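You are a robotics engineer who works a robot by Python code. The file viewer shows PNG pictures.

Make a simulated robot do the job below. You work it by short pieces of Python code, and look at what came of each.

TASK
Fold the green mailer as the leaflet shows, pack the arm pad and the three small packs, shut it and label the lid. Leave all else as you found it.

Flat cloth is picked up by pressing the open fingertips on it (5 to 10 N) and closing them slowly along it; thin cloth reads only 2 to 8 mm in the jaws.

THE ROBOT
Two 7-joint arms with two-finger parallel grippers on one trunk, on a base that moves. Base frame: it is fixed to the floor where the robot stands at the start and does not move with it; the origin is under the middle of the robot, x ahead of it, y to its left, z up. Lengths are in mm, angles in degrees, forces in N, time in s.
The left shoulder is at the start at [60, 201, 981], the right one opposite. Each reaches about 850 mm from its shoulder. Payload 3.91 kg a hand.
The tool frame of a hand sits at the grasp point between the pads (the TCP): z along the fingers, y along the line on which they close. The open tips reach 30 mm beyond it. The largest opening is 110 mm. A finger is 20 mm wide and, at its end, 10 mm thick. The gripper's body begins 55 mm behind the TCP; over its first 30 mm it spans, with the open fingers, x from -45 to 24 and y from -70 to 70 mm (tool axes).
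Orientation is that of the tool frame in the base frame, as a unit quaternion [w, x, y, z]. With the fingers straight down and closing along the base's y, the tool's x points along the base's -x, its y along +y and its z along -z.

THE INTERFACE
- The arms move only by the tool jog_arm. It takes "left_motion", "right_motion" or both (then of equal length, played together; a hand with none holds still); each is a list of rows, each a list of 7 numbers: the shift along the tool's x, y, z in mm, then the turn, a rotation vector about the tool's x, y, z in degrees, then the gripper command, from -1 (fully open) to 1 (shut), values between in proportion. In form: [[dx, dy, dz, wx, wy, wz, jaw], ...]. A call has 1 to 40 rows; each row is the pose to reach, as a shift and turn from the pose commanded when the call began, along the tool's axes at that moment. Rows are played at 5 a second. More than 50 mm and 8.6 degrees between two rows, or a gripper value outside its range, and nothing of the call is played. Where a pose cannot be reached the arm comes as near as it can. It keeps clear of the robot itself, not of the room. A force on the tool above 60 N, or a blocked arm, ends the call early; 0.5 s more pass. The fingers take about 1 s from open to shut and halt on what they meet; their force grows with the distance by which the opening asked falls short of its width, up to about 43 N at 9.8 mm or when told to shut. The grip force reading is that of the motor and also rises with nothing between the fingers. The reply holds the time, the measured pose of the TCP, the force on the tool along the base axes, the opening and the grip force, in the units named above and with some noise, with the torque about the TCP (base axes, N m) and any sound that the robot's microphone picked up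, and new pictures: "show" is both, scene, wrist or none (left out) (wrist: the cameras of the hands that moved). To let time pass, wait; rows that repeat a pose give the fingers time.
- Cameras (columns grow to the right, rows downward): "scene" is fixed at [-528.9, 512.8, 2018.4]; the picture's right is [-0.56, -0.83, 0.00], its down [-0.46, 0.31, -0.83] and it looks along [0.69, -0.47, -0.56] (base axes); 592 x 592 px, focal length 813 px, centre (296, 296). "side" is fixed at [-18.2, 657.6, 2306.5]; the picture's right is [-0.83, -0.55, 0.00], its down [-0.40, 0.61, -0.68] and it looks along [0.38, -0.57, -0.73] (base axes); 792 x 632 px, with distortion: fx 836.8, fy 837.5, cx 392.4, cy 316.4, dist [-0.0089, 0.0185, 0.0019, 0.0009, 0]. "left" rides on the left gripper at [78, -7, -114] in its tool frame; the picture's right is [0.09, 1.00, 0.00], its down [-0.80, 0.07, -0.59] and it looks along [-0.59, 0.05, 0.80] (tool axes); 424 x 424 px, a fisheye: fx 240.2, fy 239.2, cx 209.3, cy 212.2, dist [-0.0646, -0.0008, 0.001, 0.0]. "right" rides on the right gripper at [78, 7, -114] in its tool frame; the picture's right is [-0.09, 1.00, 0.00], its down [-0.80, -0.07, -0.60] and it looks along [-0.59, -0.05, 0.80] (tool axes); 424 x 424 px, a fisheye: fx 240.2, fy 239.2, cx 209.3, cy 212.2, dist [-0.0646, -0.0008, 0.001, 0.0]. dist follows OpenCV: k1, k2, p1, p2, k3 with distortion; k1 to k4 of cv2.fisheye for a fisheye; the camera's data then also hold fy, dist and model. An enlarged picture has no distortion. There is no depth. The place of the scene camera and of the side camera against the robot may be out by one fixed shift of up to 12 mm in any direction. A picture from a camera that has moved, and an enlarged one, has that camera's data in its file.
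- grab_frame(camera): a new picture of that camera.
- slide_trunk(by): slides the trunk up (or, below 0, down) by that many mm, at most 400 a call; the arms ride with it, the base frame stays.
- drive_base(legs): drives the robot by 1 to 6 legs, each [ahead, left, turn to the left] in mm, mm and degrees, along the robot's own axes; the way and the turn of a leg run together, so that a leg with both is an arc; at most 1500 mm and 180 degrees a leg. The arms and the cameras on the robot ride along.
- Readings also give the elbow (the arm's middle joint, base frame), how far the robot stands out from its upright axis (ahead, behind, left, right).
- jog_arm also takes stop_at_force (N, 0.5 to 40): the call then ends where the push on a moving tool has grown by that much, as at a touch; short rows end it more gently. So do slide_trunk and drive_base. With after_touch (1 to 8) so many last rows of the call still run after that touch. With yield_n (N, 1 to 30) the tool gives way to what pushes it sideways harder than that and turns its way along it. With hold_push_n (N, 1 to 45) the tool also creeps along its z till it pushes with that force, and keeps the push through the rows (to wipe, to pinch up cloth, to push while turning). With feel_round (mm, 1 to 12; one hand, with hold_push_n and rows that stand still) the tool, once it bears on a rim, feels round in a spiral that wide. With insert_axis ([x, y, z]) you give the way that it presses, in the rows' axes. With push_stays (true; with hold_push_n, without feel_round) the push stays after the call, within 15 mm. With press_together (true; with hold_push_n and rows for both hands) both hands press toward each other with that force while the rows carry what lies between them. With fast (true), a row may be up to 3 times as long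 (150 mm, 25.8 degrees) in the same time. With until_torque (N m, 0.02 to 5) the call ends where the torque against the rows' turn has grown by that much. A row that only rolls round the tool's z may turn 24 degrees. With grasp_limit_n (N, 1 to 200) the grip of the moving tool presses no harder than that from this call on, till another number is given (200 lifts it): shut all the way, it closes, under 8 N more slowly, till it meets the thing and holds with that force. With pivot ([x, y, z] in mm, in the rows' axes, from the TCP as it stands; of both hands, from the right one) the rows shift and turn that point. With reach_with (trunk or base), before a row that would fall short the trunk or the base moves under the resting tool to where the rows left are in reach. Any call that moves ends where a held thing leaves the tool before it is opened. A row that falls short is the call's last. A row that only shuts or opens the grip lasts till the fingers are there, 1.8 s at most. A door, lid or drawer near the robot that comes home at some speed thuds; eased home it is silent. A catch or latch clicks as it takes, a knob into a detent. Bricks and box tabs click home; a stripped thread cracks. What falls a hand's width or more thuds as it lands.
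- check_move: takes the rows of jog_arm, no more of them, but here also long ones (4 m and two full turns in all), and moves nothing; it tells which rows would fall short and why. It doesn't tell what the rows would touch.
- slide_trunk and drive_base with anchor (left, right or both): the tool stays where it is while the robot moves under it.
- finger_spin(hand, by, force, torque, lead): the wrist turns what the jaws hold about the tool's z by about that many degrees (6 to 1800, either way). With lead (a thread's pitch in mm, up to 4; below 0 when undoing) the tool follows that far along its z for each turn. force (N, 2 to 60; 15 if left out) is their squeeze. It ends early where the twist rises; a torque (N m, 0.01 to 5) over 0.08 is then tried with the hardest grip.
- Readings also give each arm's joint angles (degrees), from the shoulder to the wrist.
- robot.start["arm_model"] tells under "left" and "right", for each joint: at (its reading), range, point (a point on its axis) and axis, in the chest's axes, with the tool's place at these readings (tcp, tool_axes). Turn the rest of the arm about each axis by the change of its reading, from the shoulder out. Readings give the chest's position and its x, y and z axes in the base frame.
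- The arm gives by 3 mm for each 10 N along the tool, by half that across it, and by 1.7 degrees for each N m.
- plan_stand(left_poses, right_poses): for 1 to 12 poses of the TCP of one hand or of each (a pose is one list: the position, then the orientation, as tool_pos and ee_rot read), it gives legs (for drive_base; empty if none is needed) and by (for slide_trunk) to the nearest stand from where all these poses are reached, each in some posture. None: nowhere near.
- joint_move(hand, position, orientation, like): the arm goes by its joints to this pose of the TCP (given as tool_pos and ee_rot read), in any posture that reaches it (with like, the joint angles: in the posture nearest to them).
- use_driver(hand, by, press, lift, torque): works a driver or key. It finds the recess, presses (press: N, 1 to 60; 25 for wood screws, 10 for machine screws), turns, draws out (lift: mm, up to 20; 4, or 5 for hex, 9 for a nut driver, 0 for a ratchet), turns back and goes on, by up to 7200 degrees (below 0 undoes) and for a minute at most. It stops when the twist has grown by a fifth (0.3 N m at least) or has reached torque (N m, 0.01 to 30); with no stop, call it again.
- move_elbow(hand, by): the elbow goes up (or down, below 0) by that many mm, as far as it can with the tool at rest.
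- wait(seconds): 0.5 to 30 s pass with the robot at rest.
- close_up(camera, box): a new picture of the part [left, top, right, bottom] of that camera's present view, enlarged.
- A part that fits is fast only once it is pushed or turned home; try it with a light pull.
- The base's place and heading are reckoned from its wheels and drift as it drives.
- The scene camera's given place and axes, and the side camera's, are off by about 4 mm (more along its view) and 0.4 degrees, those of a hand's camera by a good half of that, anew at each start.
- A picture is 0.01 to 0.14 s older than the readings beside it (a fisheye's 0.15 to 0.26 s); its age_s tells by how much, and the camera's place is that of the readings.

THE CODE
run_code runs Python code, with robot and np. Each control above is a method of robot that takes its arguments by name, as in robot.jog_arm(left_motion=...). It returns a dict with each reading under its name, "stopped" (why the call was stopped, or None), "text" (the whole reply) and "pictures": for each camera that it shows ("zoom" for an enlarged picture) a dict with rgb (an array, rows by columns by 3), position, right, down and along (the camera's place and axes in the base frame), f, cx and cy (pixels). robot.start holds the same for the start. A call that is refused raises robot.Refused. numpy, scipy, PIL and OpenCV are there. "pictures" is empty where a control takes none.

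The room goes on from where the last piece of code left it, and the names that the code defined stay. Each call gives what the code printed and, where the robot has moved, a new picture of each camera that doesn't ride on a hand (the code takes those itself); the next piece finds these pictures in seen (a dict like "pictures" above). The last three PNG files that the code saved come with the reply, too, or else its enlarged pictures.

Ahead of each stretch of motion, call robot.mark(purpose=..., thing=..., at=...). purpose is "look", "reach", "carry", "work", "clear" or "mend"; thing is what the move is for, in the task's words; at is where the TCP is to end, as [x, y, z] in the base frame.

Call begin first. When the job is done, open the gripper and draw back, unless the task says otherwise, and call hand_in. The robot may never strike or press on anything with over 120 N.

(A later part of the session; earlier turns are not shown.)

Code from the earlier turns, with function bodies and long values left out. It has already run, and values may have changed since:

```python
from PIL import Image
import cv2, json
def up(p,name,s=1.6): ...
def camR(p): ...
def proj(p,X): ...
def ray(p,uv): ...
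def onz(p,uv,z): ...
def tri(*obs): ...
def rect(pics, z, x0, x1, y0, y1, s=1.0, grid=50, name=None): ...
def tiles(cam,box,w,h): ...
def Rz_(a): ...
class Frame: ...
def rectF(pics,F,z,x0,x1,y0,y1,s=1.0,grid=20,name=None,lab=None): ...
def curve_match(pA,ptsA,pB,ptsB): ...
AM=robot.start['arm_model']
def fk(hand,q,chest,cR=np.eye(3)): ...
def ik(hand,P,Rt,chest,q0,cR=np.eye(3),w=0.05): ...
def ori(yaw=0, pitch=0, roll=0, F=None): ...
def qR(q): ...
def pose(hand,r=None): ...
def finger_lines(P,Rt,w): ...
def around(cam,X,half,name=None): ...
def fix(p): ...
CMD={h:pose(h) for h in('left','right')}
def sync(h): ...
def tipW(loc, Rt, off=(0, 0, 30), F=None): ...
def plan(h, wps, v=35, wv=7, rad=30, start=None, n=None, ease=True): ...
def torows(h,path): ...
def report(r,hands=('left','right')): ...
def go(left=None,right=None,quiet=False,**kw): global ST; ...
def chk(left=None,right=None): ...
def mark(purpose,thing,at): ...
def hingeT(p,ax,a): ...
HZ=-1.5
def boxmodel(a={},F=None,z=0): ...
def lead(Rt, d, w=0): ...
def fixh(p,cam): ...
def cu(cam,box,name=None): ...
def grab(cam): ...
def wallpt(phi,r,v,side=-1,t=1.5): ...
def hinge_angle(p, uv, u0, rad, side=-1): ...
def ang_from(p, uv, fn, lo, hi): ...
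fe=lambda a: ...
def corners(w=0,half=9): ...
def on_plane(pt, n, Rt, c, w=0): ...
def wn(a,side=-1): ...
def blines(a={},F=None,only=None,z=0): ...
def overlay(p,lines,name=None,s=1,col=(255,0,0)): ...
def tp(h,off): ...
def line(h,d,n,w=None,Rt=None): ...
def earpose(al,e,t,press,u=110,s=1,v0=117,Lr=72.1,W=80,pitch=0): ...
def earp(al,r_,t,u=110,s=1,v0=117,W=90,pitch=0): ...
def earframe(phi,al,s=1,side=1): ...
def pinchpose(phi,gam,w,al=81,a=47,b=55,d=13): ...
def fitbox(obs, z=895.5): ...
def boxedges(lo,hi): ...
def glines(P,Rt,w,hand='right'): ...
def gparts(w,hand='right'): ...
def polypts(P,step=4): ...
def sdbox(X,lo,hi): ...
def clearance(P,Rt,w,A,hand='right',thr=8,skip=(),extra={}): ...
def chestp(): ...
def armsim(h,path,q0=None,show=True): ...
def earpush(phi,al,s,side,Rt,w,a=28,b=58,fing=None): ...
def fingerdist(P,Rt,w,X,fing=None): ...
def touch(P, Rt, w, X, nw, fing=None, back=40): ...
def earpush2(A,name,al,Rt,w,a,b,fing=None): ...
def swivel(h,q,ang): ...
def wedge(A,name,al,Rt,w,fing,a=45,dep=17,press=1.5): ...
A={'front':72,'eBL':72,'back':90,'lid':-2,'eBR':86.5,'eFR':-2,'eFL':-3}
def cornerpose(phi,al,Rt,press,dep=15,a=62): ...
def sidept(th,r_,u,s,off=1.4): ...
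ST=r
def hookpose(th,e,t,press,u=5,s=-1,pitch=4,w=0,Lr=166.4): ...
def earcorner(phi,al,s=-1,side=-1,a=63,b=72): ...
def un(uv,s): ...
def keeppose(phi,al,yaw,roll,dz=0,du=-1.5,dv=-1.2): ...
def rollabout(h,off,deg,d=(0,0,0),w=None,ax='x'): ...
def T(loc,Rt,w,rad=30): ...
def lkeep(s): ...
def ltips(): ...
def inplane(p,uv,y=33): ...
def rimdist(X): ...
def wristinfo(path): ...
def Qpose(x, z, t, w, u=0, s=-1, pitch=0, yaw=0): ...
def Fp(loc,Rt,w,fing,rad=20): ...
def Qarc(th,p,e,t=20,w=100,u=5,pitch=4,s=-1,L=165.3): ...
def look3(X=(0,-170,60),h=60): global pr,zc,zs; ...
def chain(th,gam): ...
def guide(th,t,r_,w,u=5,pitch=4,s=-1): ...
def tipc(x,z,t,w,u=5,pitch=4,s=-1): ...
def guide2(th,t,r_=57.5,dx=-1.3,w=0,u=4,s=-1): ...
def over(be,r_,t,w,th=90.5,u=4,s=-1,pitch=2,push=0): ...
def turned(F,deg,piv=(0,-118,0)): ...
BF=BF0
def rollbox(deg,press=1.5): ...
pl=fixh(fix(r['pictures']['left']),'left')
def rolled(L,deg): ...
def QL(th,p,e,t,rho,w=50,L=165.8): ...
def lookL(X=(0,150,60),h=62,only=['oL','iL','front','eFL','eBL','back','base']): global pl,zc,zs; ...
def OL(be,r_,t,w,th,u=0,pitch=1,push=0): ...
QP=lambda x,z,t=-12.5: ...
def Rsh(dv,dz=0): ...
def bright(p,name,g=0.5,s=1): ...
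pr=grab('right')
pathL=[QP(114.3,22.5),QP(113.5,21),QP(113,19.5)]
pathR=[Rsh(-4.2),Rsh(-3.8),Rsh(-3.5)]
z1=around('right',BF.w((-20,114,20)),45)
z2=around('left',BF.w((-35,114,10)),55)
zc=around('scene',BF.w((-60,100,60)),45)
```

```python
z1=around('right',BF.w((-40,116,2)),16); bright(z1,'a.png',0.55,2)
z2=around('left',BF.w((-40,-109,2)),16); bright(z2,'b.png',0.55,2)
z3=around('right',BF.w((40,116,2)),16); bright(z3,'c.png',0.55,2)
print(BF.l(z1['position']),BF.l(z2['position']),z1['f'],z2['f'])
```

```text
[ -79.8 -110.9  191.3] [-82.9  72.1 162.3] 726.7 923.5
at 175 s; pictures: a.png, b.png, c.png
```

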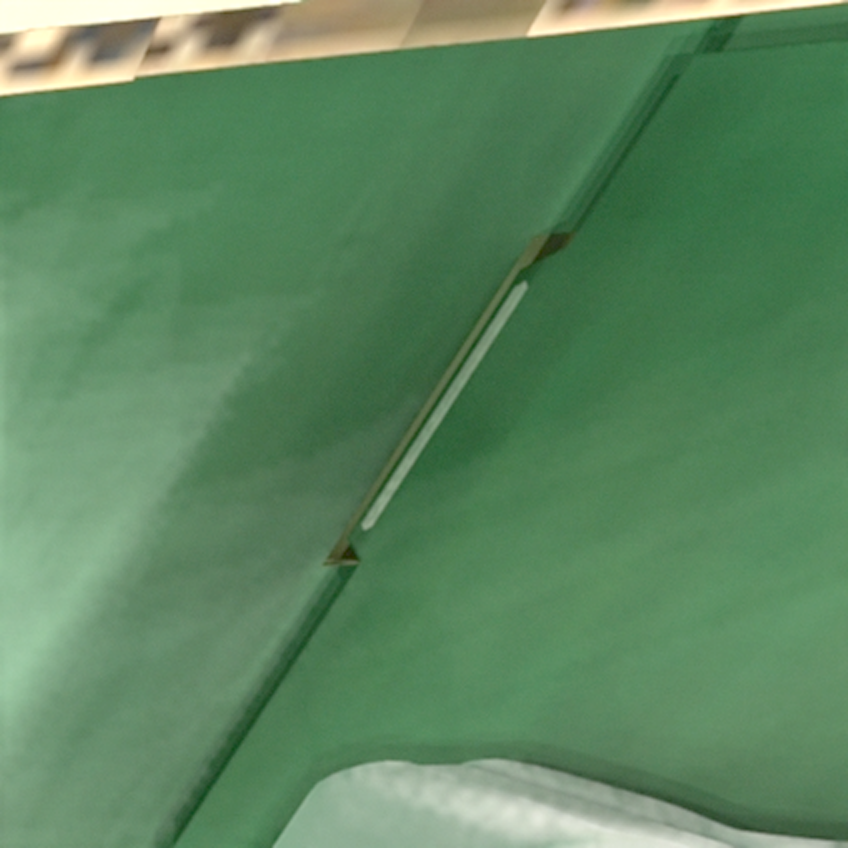

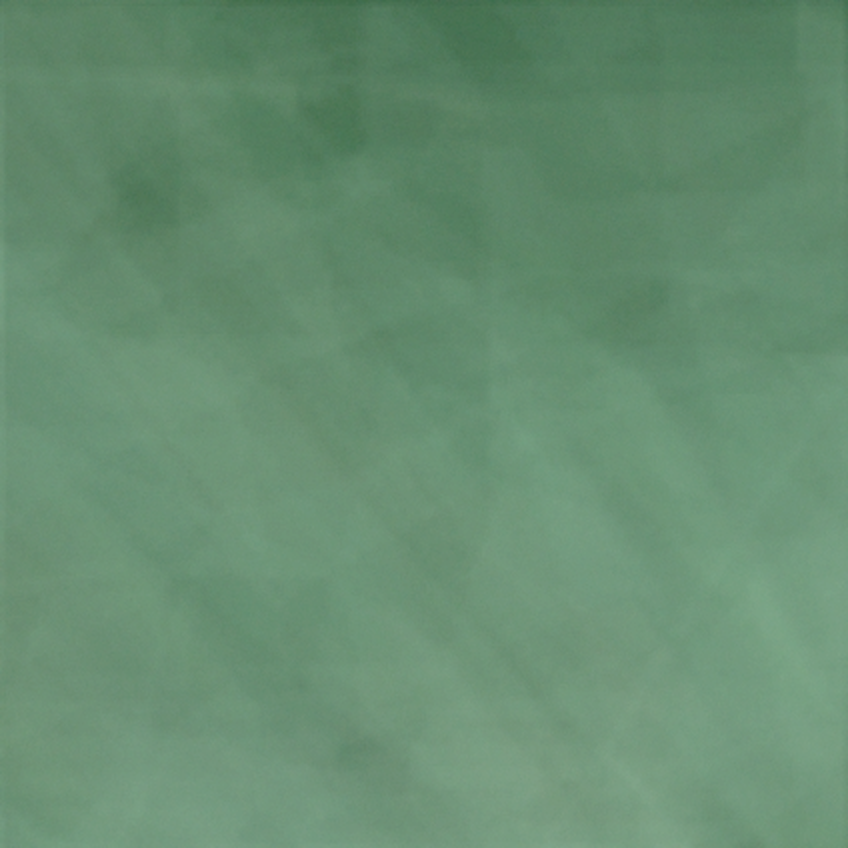

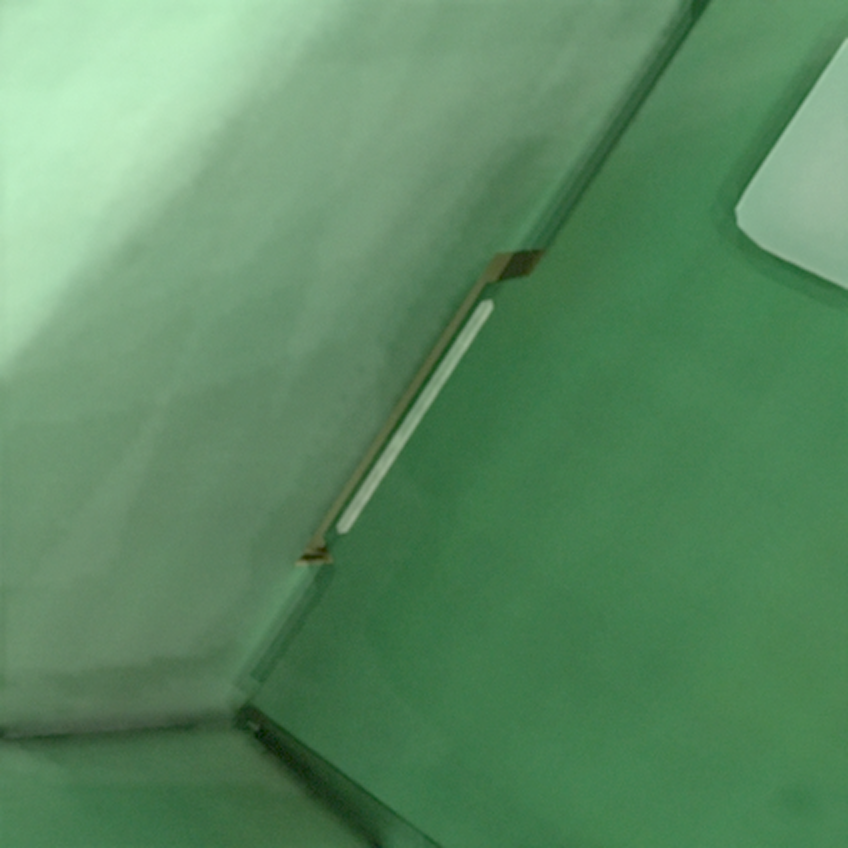

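```python
xs=np.linspace(112.3,109,6); pathL=[QP(x,19.3-0.1*i) for i,x in enumerate(xs)]
pathR=[Rsh(v) for v in np.linspace(-3.2,-1.5,6)]
mark('work','green mailer: left inner wall tabs',pathL[-1][0])
r=go(left=pathL,right=pathR)
z1=around('right',BF.w((-40,116,2)),16); bright(z1,'a.png',0.55,2)
z3=around('right',BF.w((40,116,2)),16); bright(z3,'c.png',0.55,2)
z2=around('left',BF.w((-35,114,10)),55); bright(z2,'b.png',0.5,2);
```

```text
t 176.6 stopped: None
  left tip [ -1.6 107.8  24.4] err [-1.7 -0.8  5.7] 0.9 deg F [-0.7 -8.5  8.2] w 0.0 gf 33.2 elb [-116.1  350.   301.3]
  right tip [   3.4 -115.9   49.9] err [1.2 3.6 6.8] 0.5 deg F [-2.1 10.2 16.1] w 8.7 gf 43.1 elb [-211.1   95.8  388. ]
  > left joints allow a turn about the tool's z of: [260.0, -120.0]
  > right joints allow a turn about the tool's z of: [160.0, -130.0]
  > heard: click, click
  > stops so far: 1
at 177 s; pictures: scene, side, a.png, c.png, b.png
```

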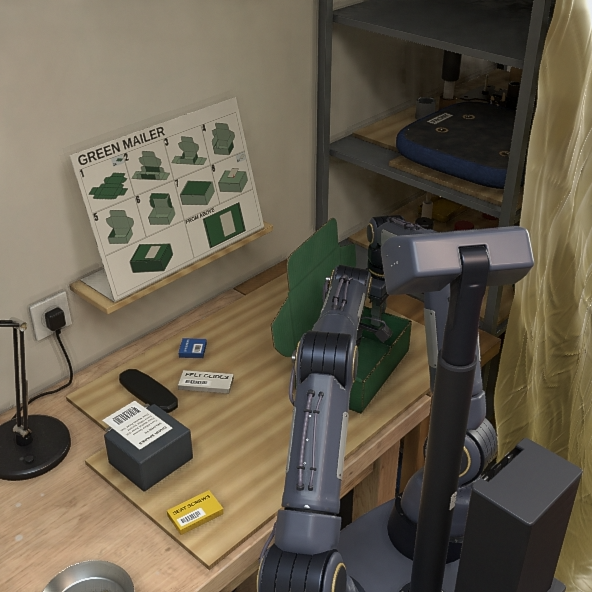

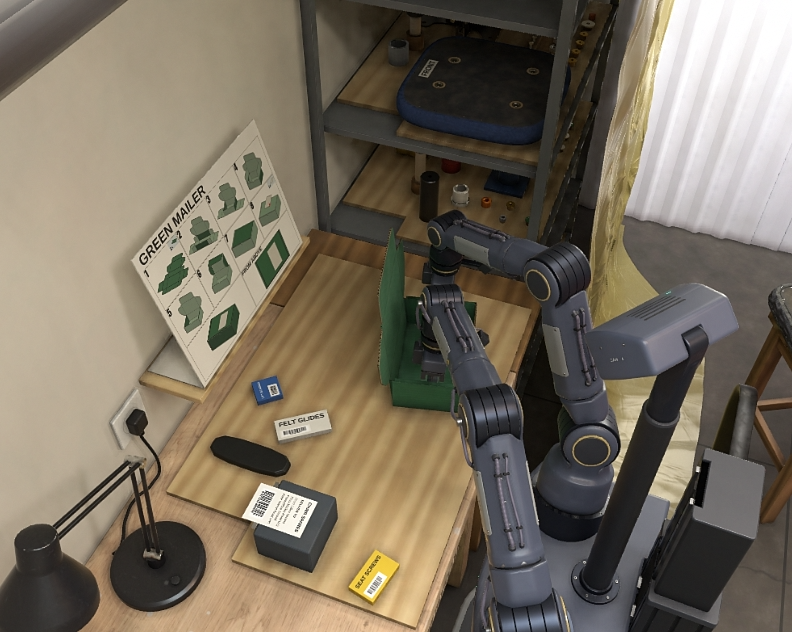

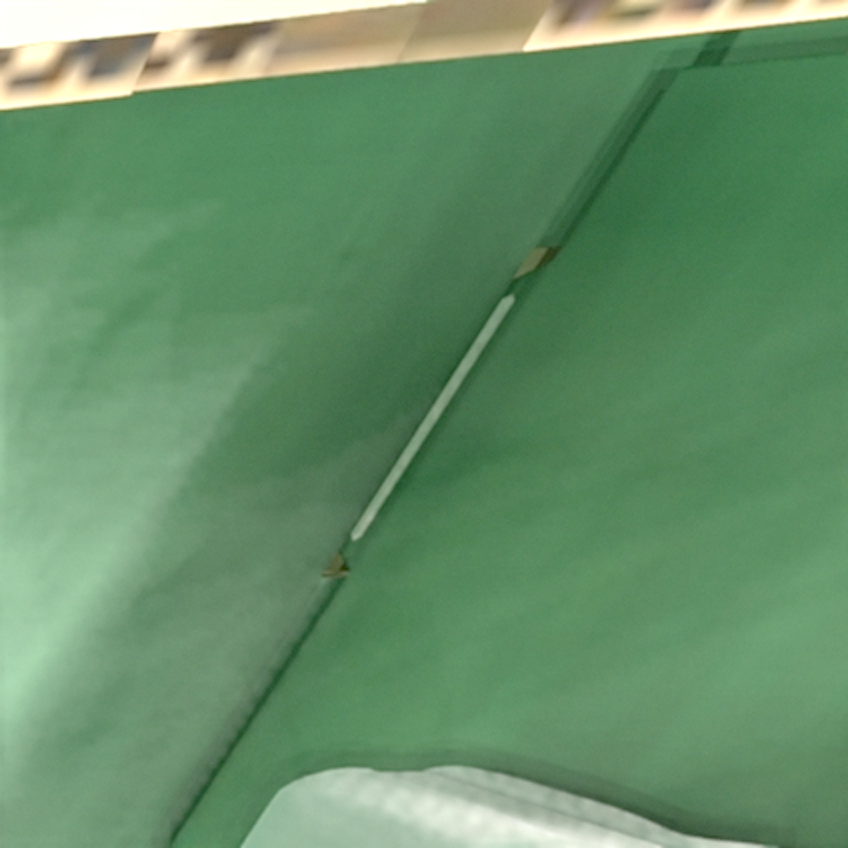

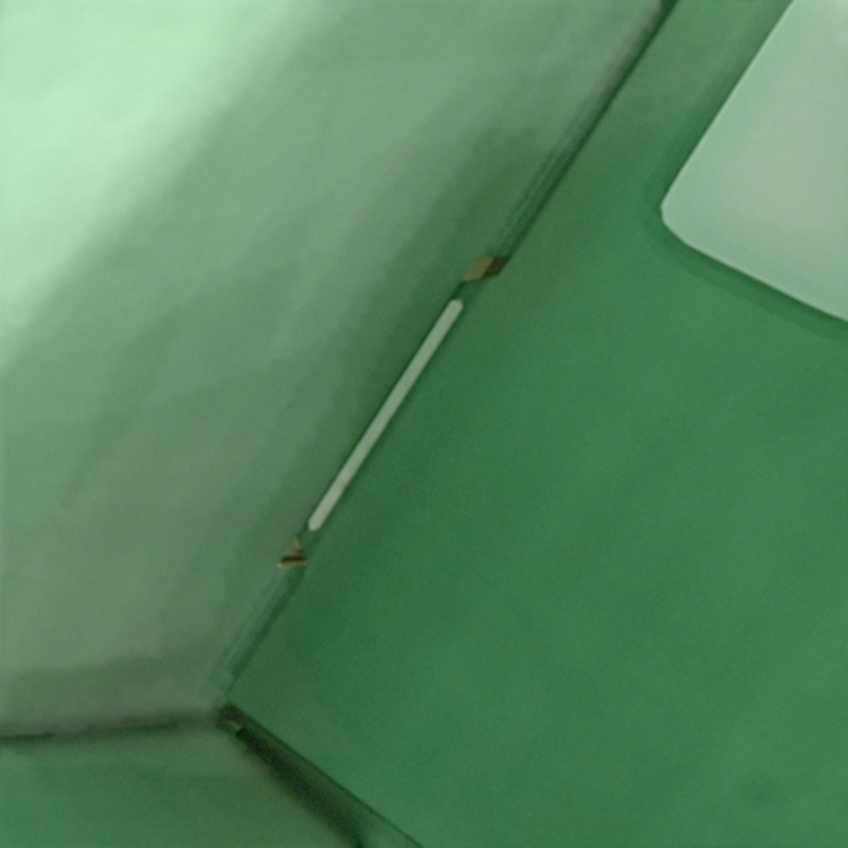

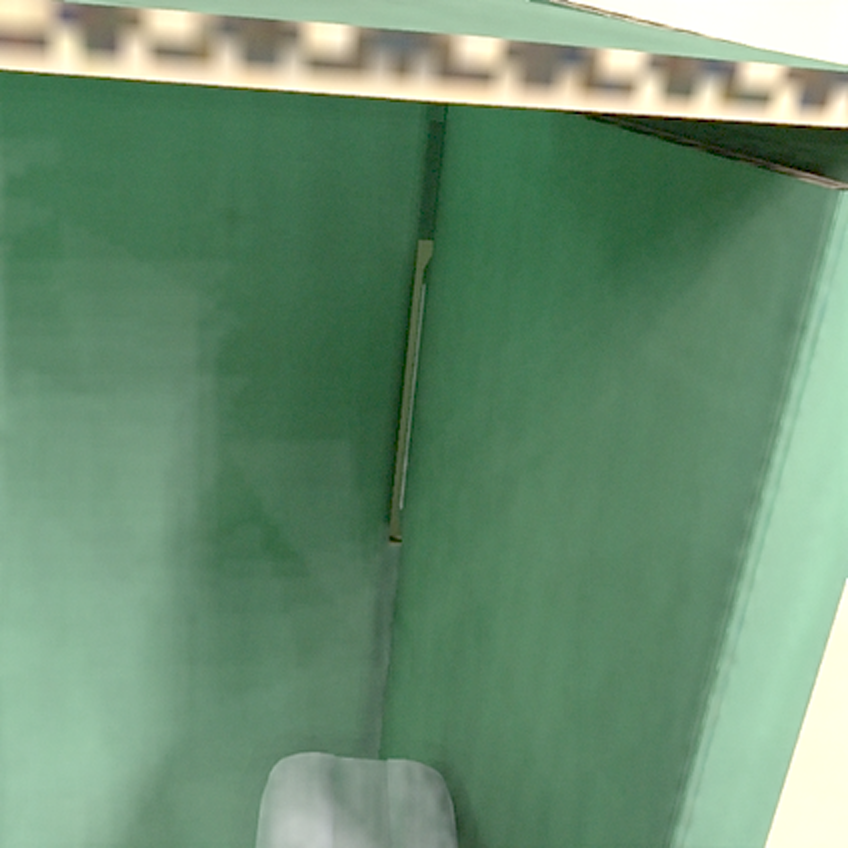

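```python
BF=Frame(BF.w((0.5,3.0,0)),BF.a)
A.update(oL=90,sL=85,iL=95,oR=90,sR=85,iR=95)
Lm=blines(A,z=HZ,only=['back','lid','tuck','flL','flR','front','oL','oR'])
zc=around('scene',BF.w((60,20,160)),105); overlay(zc,Lm,'a.png',1.7)
zs=around('side',BF.w((60,20,150)),100); overlay(zs,Lm,'b.png',1.5);
```

```text
at 177 s; pictures: a.png, b.png
```

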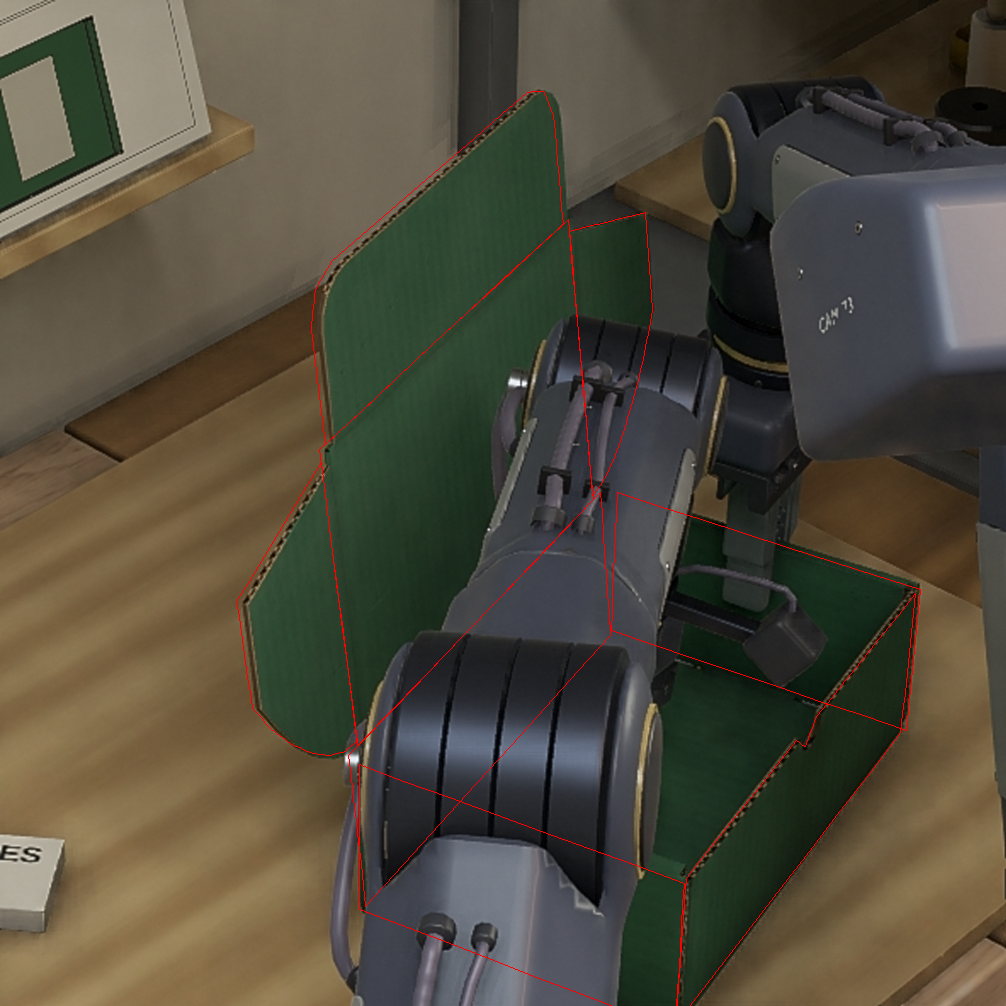

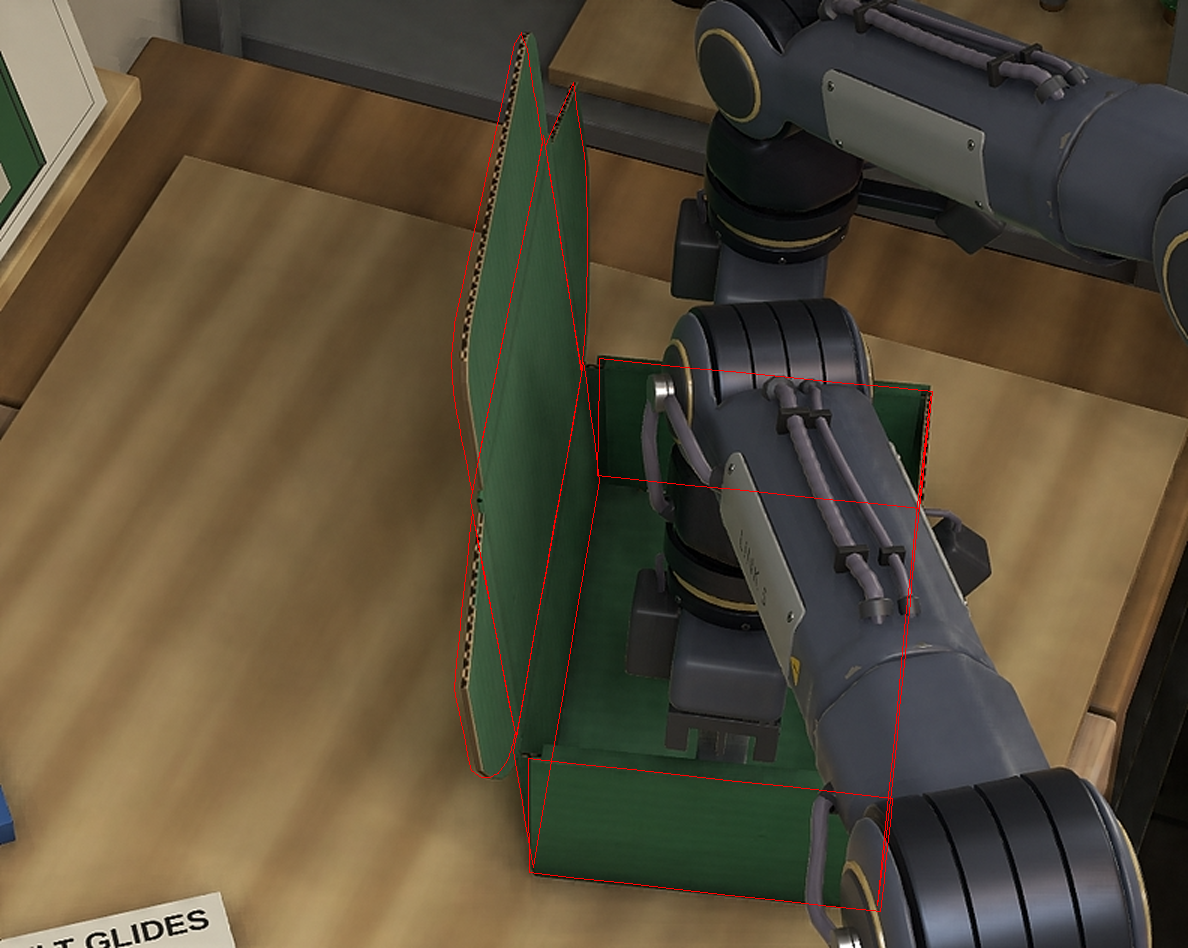

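```python
A.update(back=84.7,lid=-0.8)
def lidframe(A,F=None):
    F=F or BF; b=np.radians(A['back']); H=np.array([76.3+81*np.cos(b),0,HZ+81*np.sin(b)]); g=np.radians(A['back']+A['lid'])
    er=np.array([np.cos(g),0,np.sin(g)]); en=np.array([np.sin(g),0,-np.cos(g)])
    return F.w(H),F.R@np.stack([en,[0,1,0],er],1)     # axes: outward normal, v, along the lid
def sideR(lam,s=1,cam=1,yaw=0):
    # in lid axes: fingers point inward (and down by lam), closing along the lid's normal; cam=+1 camera above
    l=np.radians(lam); z=np.array([0,-s*np.cos(l),-np.sin(l)]); x=cam*np.array([0,-s*np.sin(l),np.cos(l)])
    return Rz_(yaw)@np.stack([x,np.cross(z,x),z],1)
def flapP(n1,v,rho,w,lam=30,s=1,cam=1,A_=None):
    # n1: pad plane of the front finger (along the lid's normal), v: |v| of the tip's middle
    H,M=lidframe(A_ or A); Rt=M@sideR(lam,s,cam)
    return (H+M@np.array([n1+w/2,s*v,rho])-Rt[:,2]*30,Rt,w)
print(np.array(AM['left']['range']).T)
for cam in(1,-1):
  for lam in (20,35):
    p0=flapP(20,166,60,60,lam,1,cam); p1=flapP(-52,115,60,60,lam,1,cam); p2=flapP(-8,72,60,10,lam,1,cam)
    up_=(CMD['left'][0]+BF.R@np.array([0,-10,130]),CMD['left'][1],0)
    mid=flapP(-30,260,90,60,lam+20,1,cam)
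    pth=plan('left',[up_,mid,p0,p1,p2]); print(cam,lam,len(pth)); o=armsim('left',pth); print(np.array([x[0] for x in o[-9::4]]))
```

```text
[[-129.  -84. -147.    2. -164. -115. -172.]
 [ 129.  118.  147.  152.  164.  115.  172.]]
1 20 28
max err 0.8 tarp axis dist min 309 end q [-40.4  39.  -10.5  93.6  85.9  36.4  71.3] elbow [-63.7 508.5 378.6]
[[-45.   18.7 -27.1  97.5  41.   55.5 103.8]
 [-32.5  32.6 -14.5  98.9  80.3  46.   69.4]
 [-40.4  39.  -10.5  93.6  85.9  36.4  71.3]]
1 35 27
max err 0.9 tarp axis dist min 309 end q [-48.8  40.3 -19.2  83.1  55.6  41.6 105.3] elbow [-87.8 486.9 383. ]
[[-52.6  24.3 -32.1  86.6  27.2  66.3 117.9]
 [-40.7  33.1 -20.6  89.7  55.1  47.7  96.8]
 [-48.8  40.3 -19.2  83.1  55.6  41.6 105.3]]
-1 20 27
max err 1.0 tarp axis dist min 309 end q [ -17.6   40.5   22.2   93.6   64.8   21.1 -100.4] elbow [ -1.2 559.6 348.6]
[[ -21.    16.2    4.    98.7   27.9   48.1  -62.7]
 [  -6.4   33.4   20.7   98.9   62.1   31.7 -102.8]
 [ -17.6   40.5   22.2   93.6   64.8   21.1 -100.4]]
-1 35 26
max err 1.1 tarp axis dist min 309 end q [-30.9  39.3   8.7  83.1  30.4  33.  -59.7] elbow [-36.  528.1 367.9]
[[-30.5  20.8  -0.1  87.8  10.9  60.8 -45.1]
 [-18.3  32.1  11.2  89.6  33.1  38.9 -69.8]
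 [-30.9  39.3   8.7  83.1  30.4  33.  -59.7]]
at 177 s; pictures: none, as the robot has not moved
```

```python
LAM=25
def flapQ(psi,r,w=None,rho=60,s=1,cam=1,lam=None,back=4,A_=None):
    lam=LAM if lam is None else lam
    p=np.radians(psi); n=-r*np.sin(p)+1.4*np.cos(p); v=109.5+r*np.cos(p)+1.4*np.sin(p)
    k=np.interp(psi,[0,80,100,180],[9.7,9,0,0]); n1=n+k
    if w is None: w=back-n1
    return flapP(n1,v+8.5*np.sin(np.radians(lam)),rho,w,lam,s,cam,A_)
Pc,Rc=CMD['left']
wps=[(Pc+BF.R@np.array([0,-16,3]),Rc,0,5),
     T((0,100,105),ori(8,0,-5),0,25),
     (tipW((10,190,135),ori(50,-25,0)),ori(50,-25,0),20,40),
     flapP(-10,222,62,46,LAM+10)+(25,),
     flapP(20,205,60,50,LAM)+(15,),
     flapP(18,172,60,50,LAM)+(0,)]
p1=plan('left',wps,v=35,wv=7.5)
ph1=[(0,58),(6,57),(13,56),(22,55),(34,54),(48,54),(62,54)]
p2=[flapQ(a,r,50) for a,r in ph1]
print(len(p1),len(p2))
for i,p in enumerate(p1): print(i,BF.l(p[0]+p[1][:,2]*30),round(p[2]),clearance(*p,A,'left',thr=12))
for (a,r),p in zip(ph1,p2): print(a,BF.l(p[0]+p[1][:,2]*30),clearance(*p,dict(A,flL=a),'left',thr=12))
o=armsim('left',p1+p2); print(np.array([x[0] for x in o[::3]]))
print('wrist',np.array([x[3][5] for x in o[-12::3]]))
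```

```text
20 7
0 [-0.5 91.2 23.2] 0 ['iL:tip+ 12,fin+ 12']
1 [-0.4 93.9 53.9] 0 ['eFL:tip+ 12', 'iL:fin+ 6,tip+ 8']
2 [-0.2 97.9 85.4] 0 ['oL:tip+ 12', 'iL:tip+ 6']
3 [  1.  108.2 104.2] 1 []
4 [  1.7 119.8 110.9] 4 []
5 [  3.  133.6 115.4] 7 []
6 [  4.4 147.4 120. ] 10 []
7 [  6.2 160.9 124.5] 13 []
8 [  9.8 173.1 128.4] 16 ['flL:body 5']
9 [ 15.9 183.8 131.4] 20 ['flL:body 4']
10 [ 23.9 191.1 133.6] 23 []
11 [ 34.1 197.  135.2] 27 []
12 [ 46.2 201.9 136.1] 31 []
13 [ 59.5 206.4 136.8] 34 ['flL:tip- 11']
14 [ 73.1 211.  137.6] 38 []
15 [ 86.7 215.4 138.3] 42 []
16 [ 99.7 217.2 138.5] 45 []
17 [122.6 211.5 136.1] 48 []
18 [133.9 189.  134.1] 50 ['flL:tip+ 8']
19 [132.9 172.  134.2] 50 ['flL:fin+ 6,tip+ 7']
0 [126.1 171.1 135. ] ['flL:tip+ -0,fin+ 4']
6 [120.1 169.9 135.6] ['flL:tip+ -0,fin+ 4']
13 [113.4 168.  136.3] ['flL:tip+ -0,fin+ 3']
22 [105.3 164.6 137.2] ['flL:tip+ -0,fin+ 4']
34 [ 95.5 158.6 138.2] ['flL:tip+ -0,fin+ 7']
48 [ 85.3 150.3 139.3] ['flL:tip+ -0,fin+ 11']
62 [ 77.4 139.7 140.2] ['flL:tip+ -0']
max err 0.0 tarp axis dist min 313 end q [-33.6  28.8  -5.6 102.   70.9  35.4  79.8] elbow [-74.7 569.5 393.5]
[[-60.3  70.6 -10.6  42.3  -7.3  95.1  70.6]
 [-59.4  51.2 -10.2  59.5  -1.6  81.   77.6]
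 [-55.   43.1 -11.7  68.2   7.6  79.1  89. ]
 [-50.1  35.7 -13.9  76.8  16.7  75.9  98.6]
 [-43.9  28.1 -15.4  88.   27.9  63.4 100.2]
 [-36.6  23.5 -15.6  97.2  42.7  51.2  97.5]
 [-26.1  29.2  -9.4  98.   66.3  45.5  78.9]
 [-28.5  29.7  -8.3  98.5  67.5  42.5  79.5]
 [-31.   28.3  -7.  101.4  69.3  38.9  79.3]]
wrist [[ 482.4   35.1 1183.2]
 [ 504.5   54.1 1128.4]
 [ 500.2   30.9 1129.9]
 [ 482.9   10.2 1132.5]]
at 177 s; pictures: none, as the robot has not moved
```

```python
wps=[(Pc+BF.R@np.array([0,-20,3]),Rc,0,5),
     T((-4,90,112),ori(8,0,-5),0,20),
     (tipW((-12,200,135),ori(50,-25,0)),ori(50,-25,0),20,35),
     flapP(-10,226,62,46,LAM+10)+(25,),
     flapP(20,207,60,50,LAM)+(15,),
     flapP(18,172,60,50,LAM)+(0,)]
p1=plan('left',wps,v=35,wv=7.5)
print(len(p1),[(i,c) for i,c in enumerate(clearance(*p,A,'left',thr=11) for p in p1) if c])
pathR=[Rsh(0),Rsh(1.5),Rsh(2,-1),Rsh(2,-2),Rsh(2,-3)]
mark('reach','green mailer: left lid flap',p1[-1][0])
r=go(left=p1,right=pathR)
def lookF(X=(70,130,140),h=70,only=['flL','lid','back','oL'],hand='left'):
    global pl,zs,zc
    pl=grab(hand); Pl,Rl=pose(hand); FLl=list(finger_lines(Pl,Rl,ST[hand+'_width'])); Lm=blines(A,z=HZ,only=only)
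    overlay(pl,FLl+Lm,'c.png',2.2)
    zc=around('scene',BF.w(X),h); overlay(zc,FLl+Lm,'a.png',1.5)
    zs=around('side',BF.w(X),h); overlay(zs,FLl+Lm,'b.png',1.2)
lookF()
```

```text
20 [(18, ['flL:tip+ 8']), (19, ['flL:fin+ 6,tip+ 7'])]
t 181.8 stopped: None
  left tip [133.  172.7 135.5] err [-0.   0.7  1.2] 0.2 deg F [-0.   0.2  1. ] w 49.9 gf 0.1 elb [-58.6 571.5 386.4]
  right tip [   2.8 -119.    49.9] err [1.2 0.1 9.8] 0.4 deg F [-0.4  2.1 24.6] w 8.7 gf 43.0 elb [-208.5   92.   389.9]
  > left joints allow a turn about the tool's z of: [350.0, -90.0]
  > right joints allow a turn about the tool's z of: [260.0, -140.0]
  > stops so far: 1
at 182 s; pictures: scene, side, c.png, a.png, b.png
```

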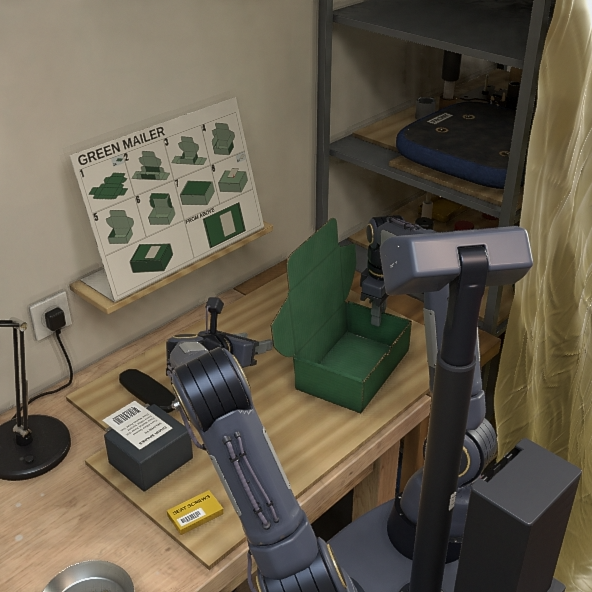

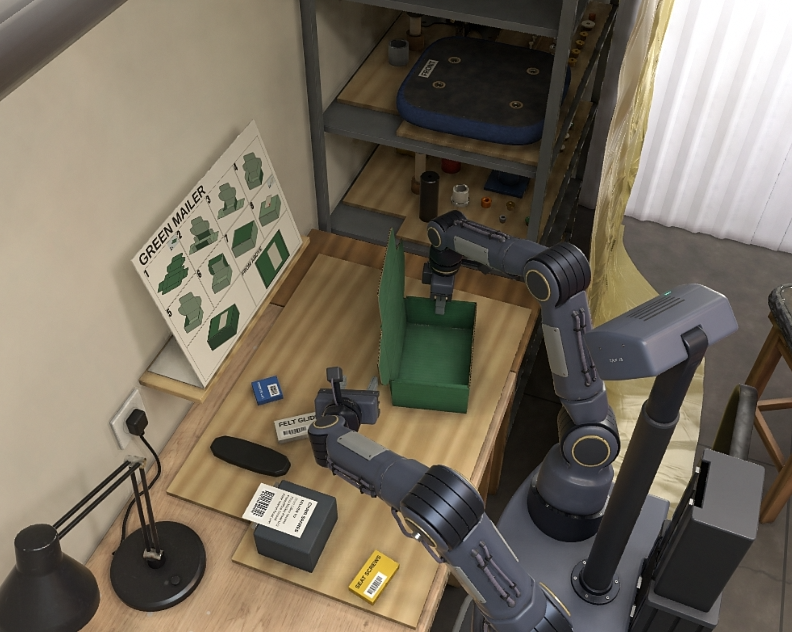

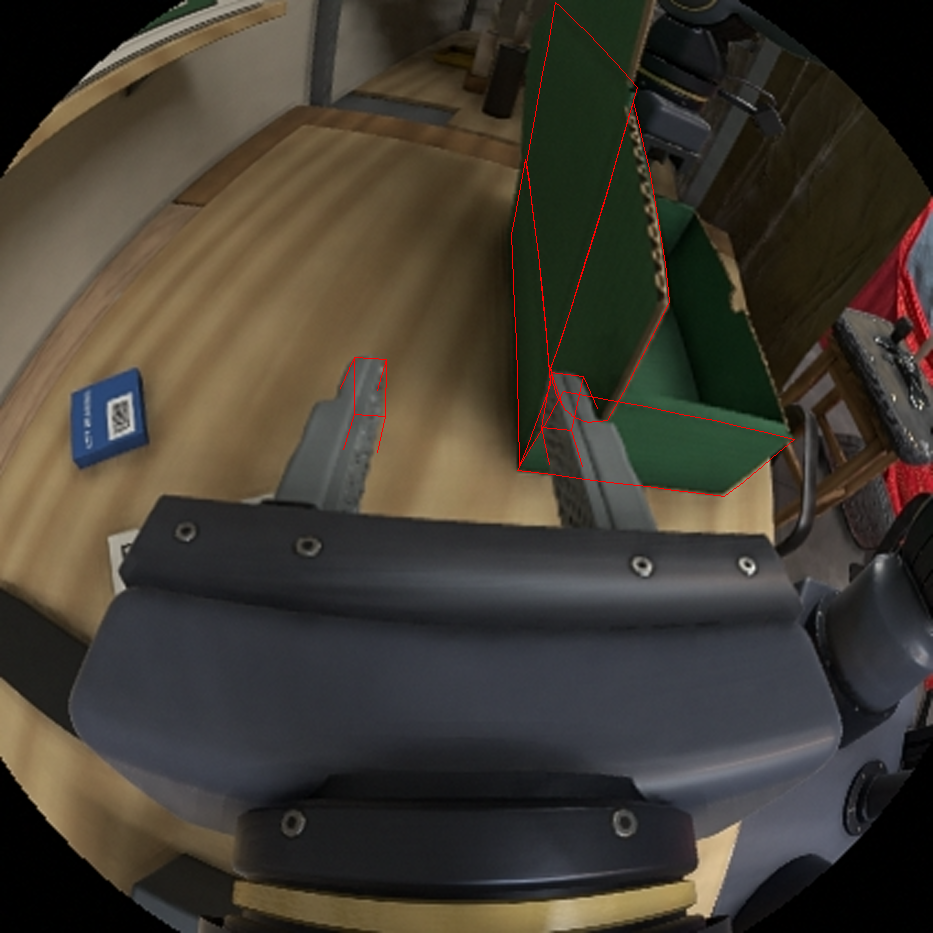

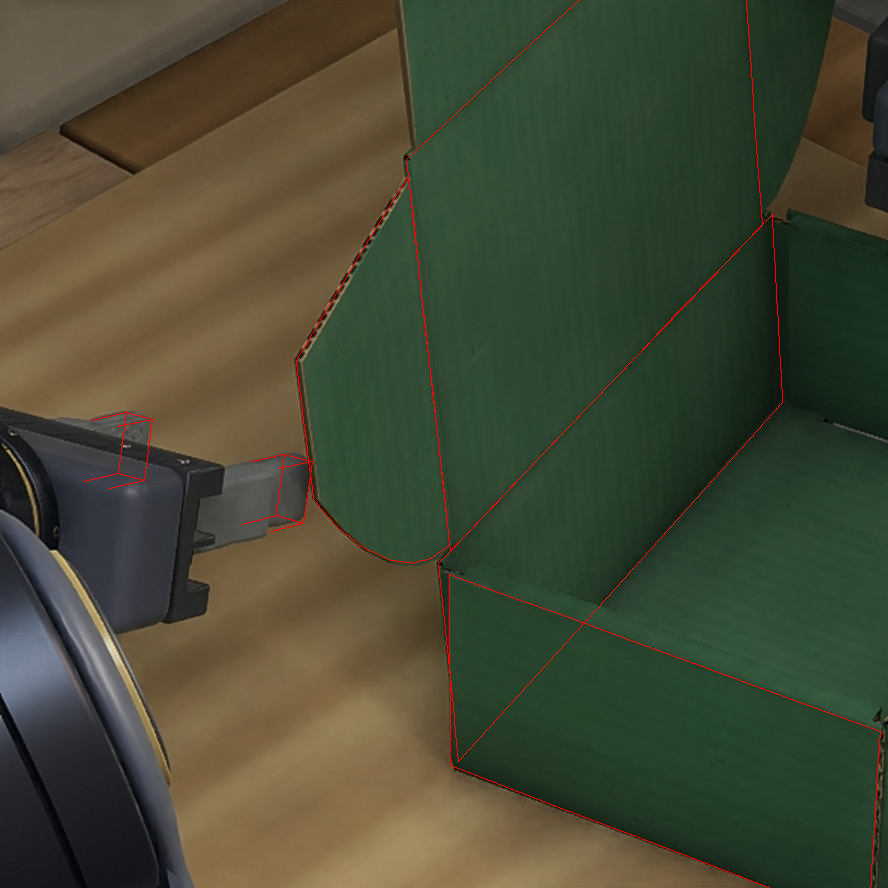

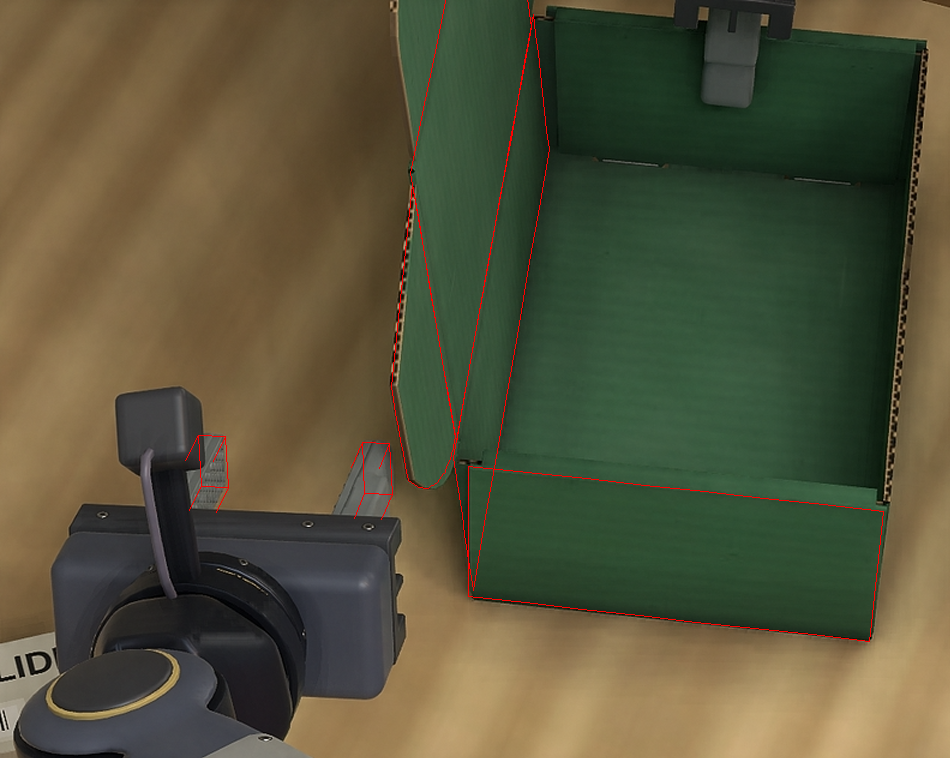

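```python
mark('work','green mailer: left lid flap',p2[-1][0])
r=go(left=p2); report(r,('right',))
A.update(flL=62)
lookF()
```

```text
t 183.6 stopped: None
  left tip [ 77.8 140.3 141.4] err [0.5 0.6 1.3] 0.2 deg F [-0.3  3.   1.6] w 49.9 gf 0.1 elb [-72.3 570.1 396.5]
  > left joints allow a turn about the tool's z of: [360.0, -90.0]
  > stops so far: 1
t 183.6 stopped: None
  right tip [   2.8 -119.3   49.8] err [ 1.2 -0.1  9.7] 0.4 deg F [-0.8  0.  24. ] w 8.9 gf 42.6 elb [-208.5   92.   389.9]
  > left joints allow a turn about the tool's z of: [360.0, -90.0]
  > stops so far: 1
at 184 s; pictures: scene, side, c.png, a.png, b.png
```

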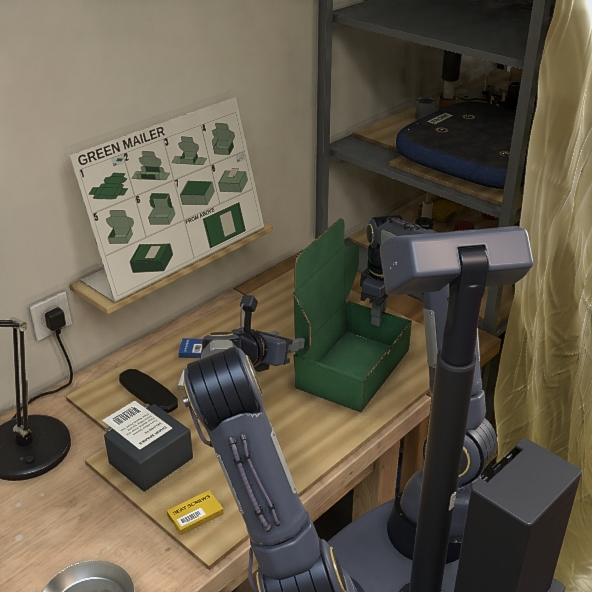

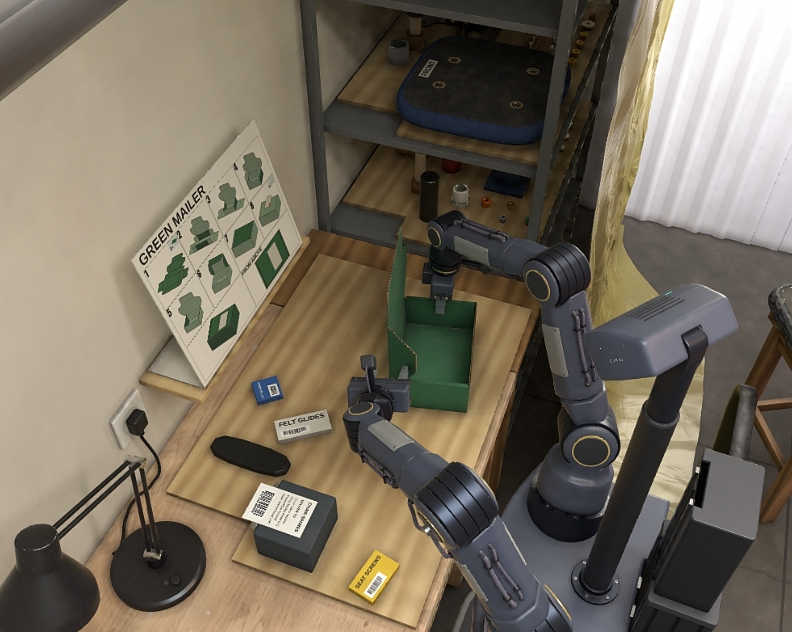

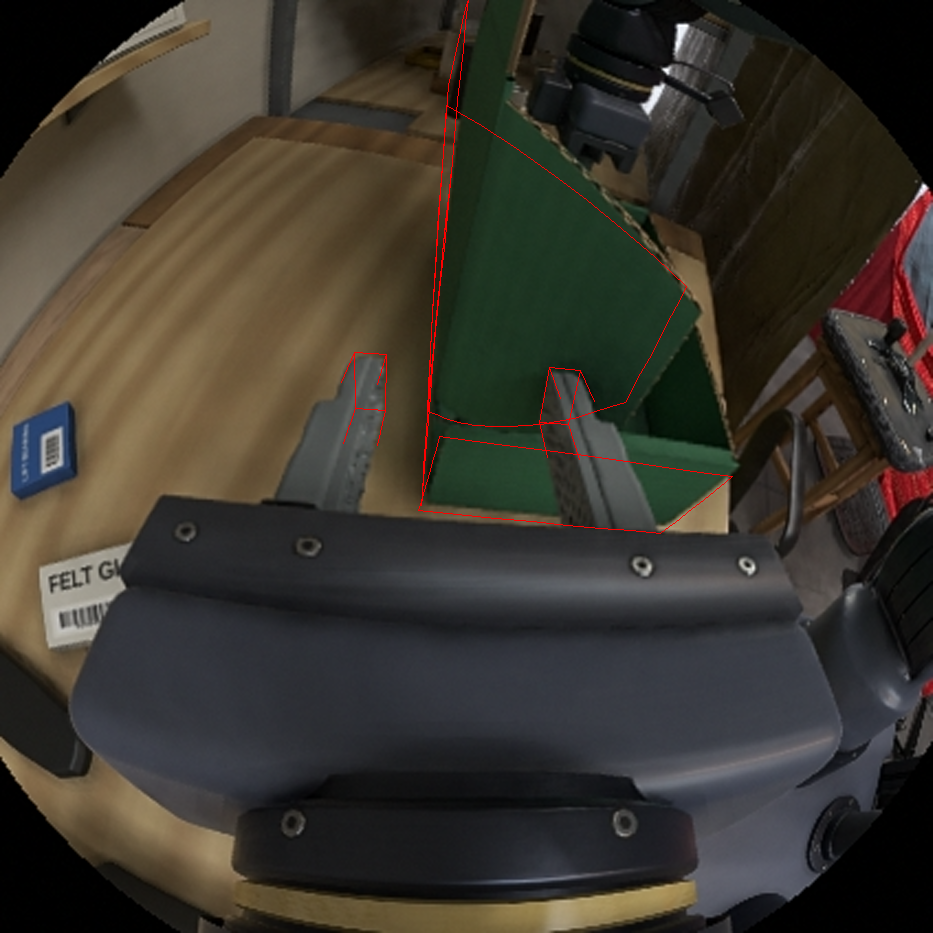

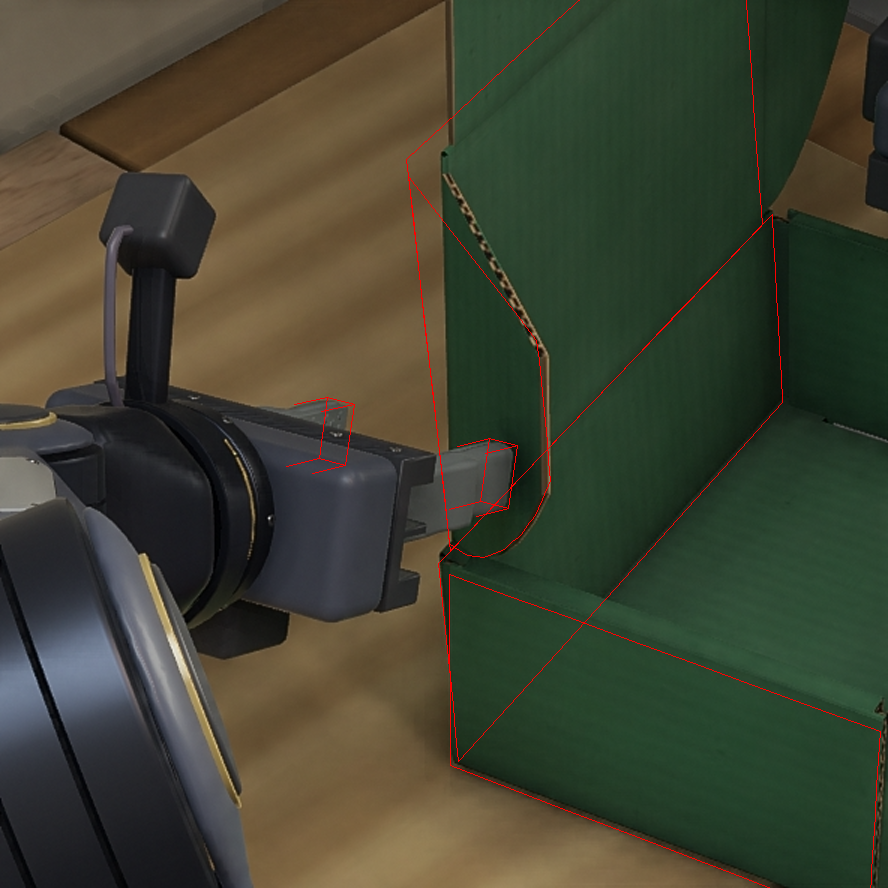

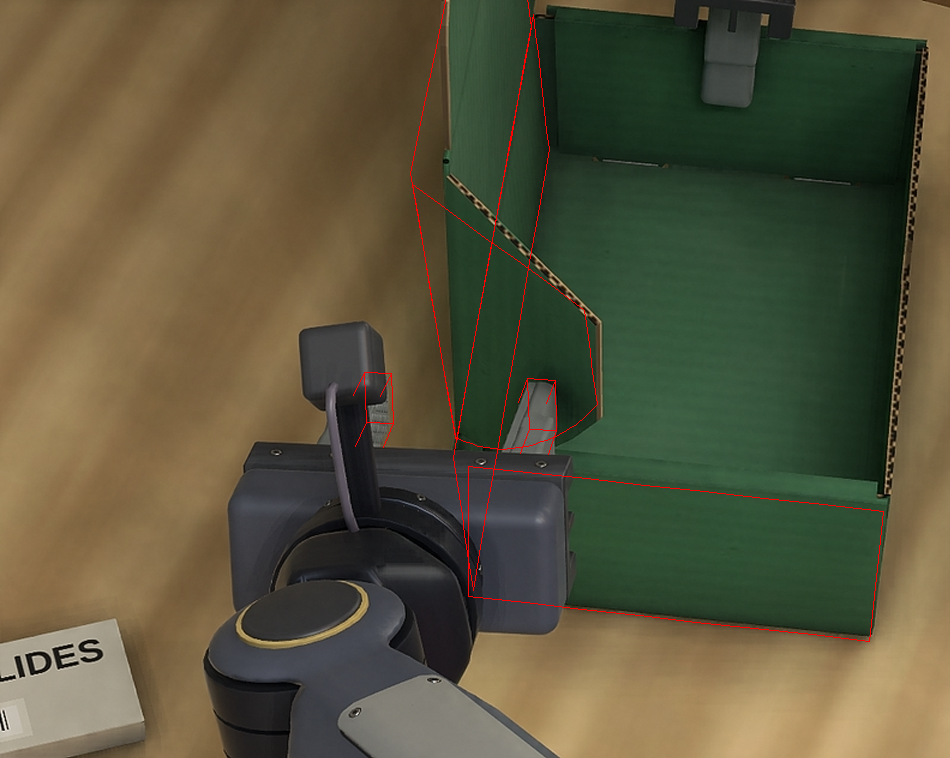

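```python
A.update(lid=2.5)
ph=[(75,53),(88,49),(100,46),(114,45),(128,44),(142,43),(154,42),(164,42),(171,42)]
p3=[flapQ(a,r) for a,r in ph]; p3[0]=flapQ(75,53,50); p3[1]=flapQ(88,49,50)
last=flapQ(174,42); p3+= [last]
for (a,r),p in zip(ph+[(174,42)],p3): print(a,BF.l(p[0]+p[1][:,2]*30),round(p[2],1),clearance(*p,dict(A,flL=a),'left',thr=6))
mark('work','green mailer: left lid flap',p3[-1][0])
r=go(left=p3); report(r,('right',))
A.update(flL=172)
lookF()
```

```text
75 [ 69.9 128.2 139.9] 50 ['flL:tip+ 1']
88 [ 68.2 116.2 140. ] 50 ['lid:tip- 6', 'flL:tip+ -0,tip- 6']
100 [ 66.  106.5 140.1] 49.5 ['lid:tip- 3', 'flL:tip+ -0,tip- 3']
114 [ 67.9  96.1 140. ] 45.7 ['lid:tip- 3,fin- 3', 'flL:tip+ 0,tip- 3,fin- 3']
128 [ 71.   87.1 139.9] 39.5 ['lid:tip- 3,fin- 3', 'flL:tip+ 0,fin- 3,tip- 3']
142 [ 74.9  80.1 139.7] 31.6 ['lid:tip- 3,fin- 3', 'flL:tip+ -0,fin- 3,tip- 5']
154 [ 78.9  76.  139.5] 23.7 ['lid:fin- 3,tip- 3', 'flL:tip+ -0,fin- 3']
164 [ 82.3  73.1 139.3] 16.9 ['lid:fin- 3,tip- 3', 'flL:tip+ -0,fin- 3,fin+ 6']
171 [ 84.7  71.8 139.2] 12.0 ['lid:fin- 3,tip- 3', 'flL:tip+ 0,fin- 3,fin+ 3']
174 [ 85.8  71.5 139.1] 9.8 ['lid:fin- 3,tip- 3,tip+ 4', 'flL:tip+ 0,fin+ 2,fin- 3']
t 185.8 stopped: None
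  left tip [ 85.4  72.9 141.1] err [-0.4  1.4  2. ] 0.3 deg F [-0.4  0.8 -0.6] w 8.6 gf 1.8 elb [-64.3 519.8 381.3]
  > left joints allow a turn about the tool's z of: [360.0, -90.0]
  > stops so far: 1
t 185.8 stopped: None
  right tip [   2.8 -119.5   49.8] err [ 1.2 -0.5  9.7] 0.4 deg F [ 0.3  1.2 23.1] w 8.9 gf 43.5 elb [-211.2   92.7  385.9]
  > left joints allow a turn about the tool's z of: [360.0, -90.0]
  > stops so far: 1
at 186 s; pictures: scene, side, c.png, a.png, b.png
```

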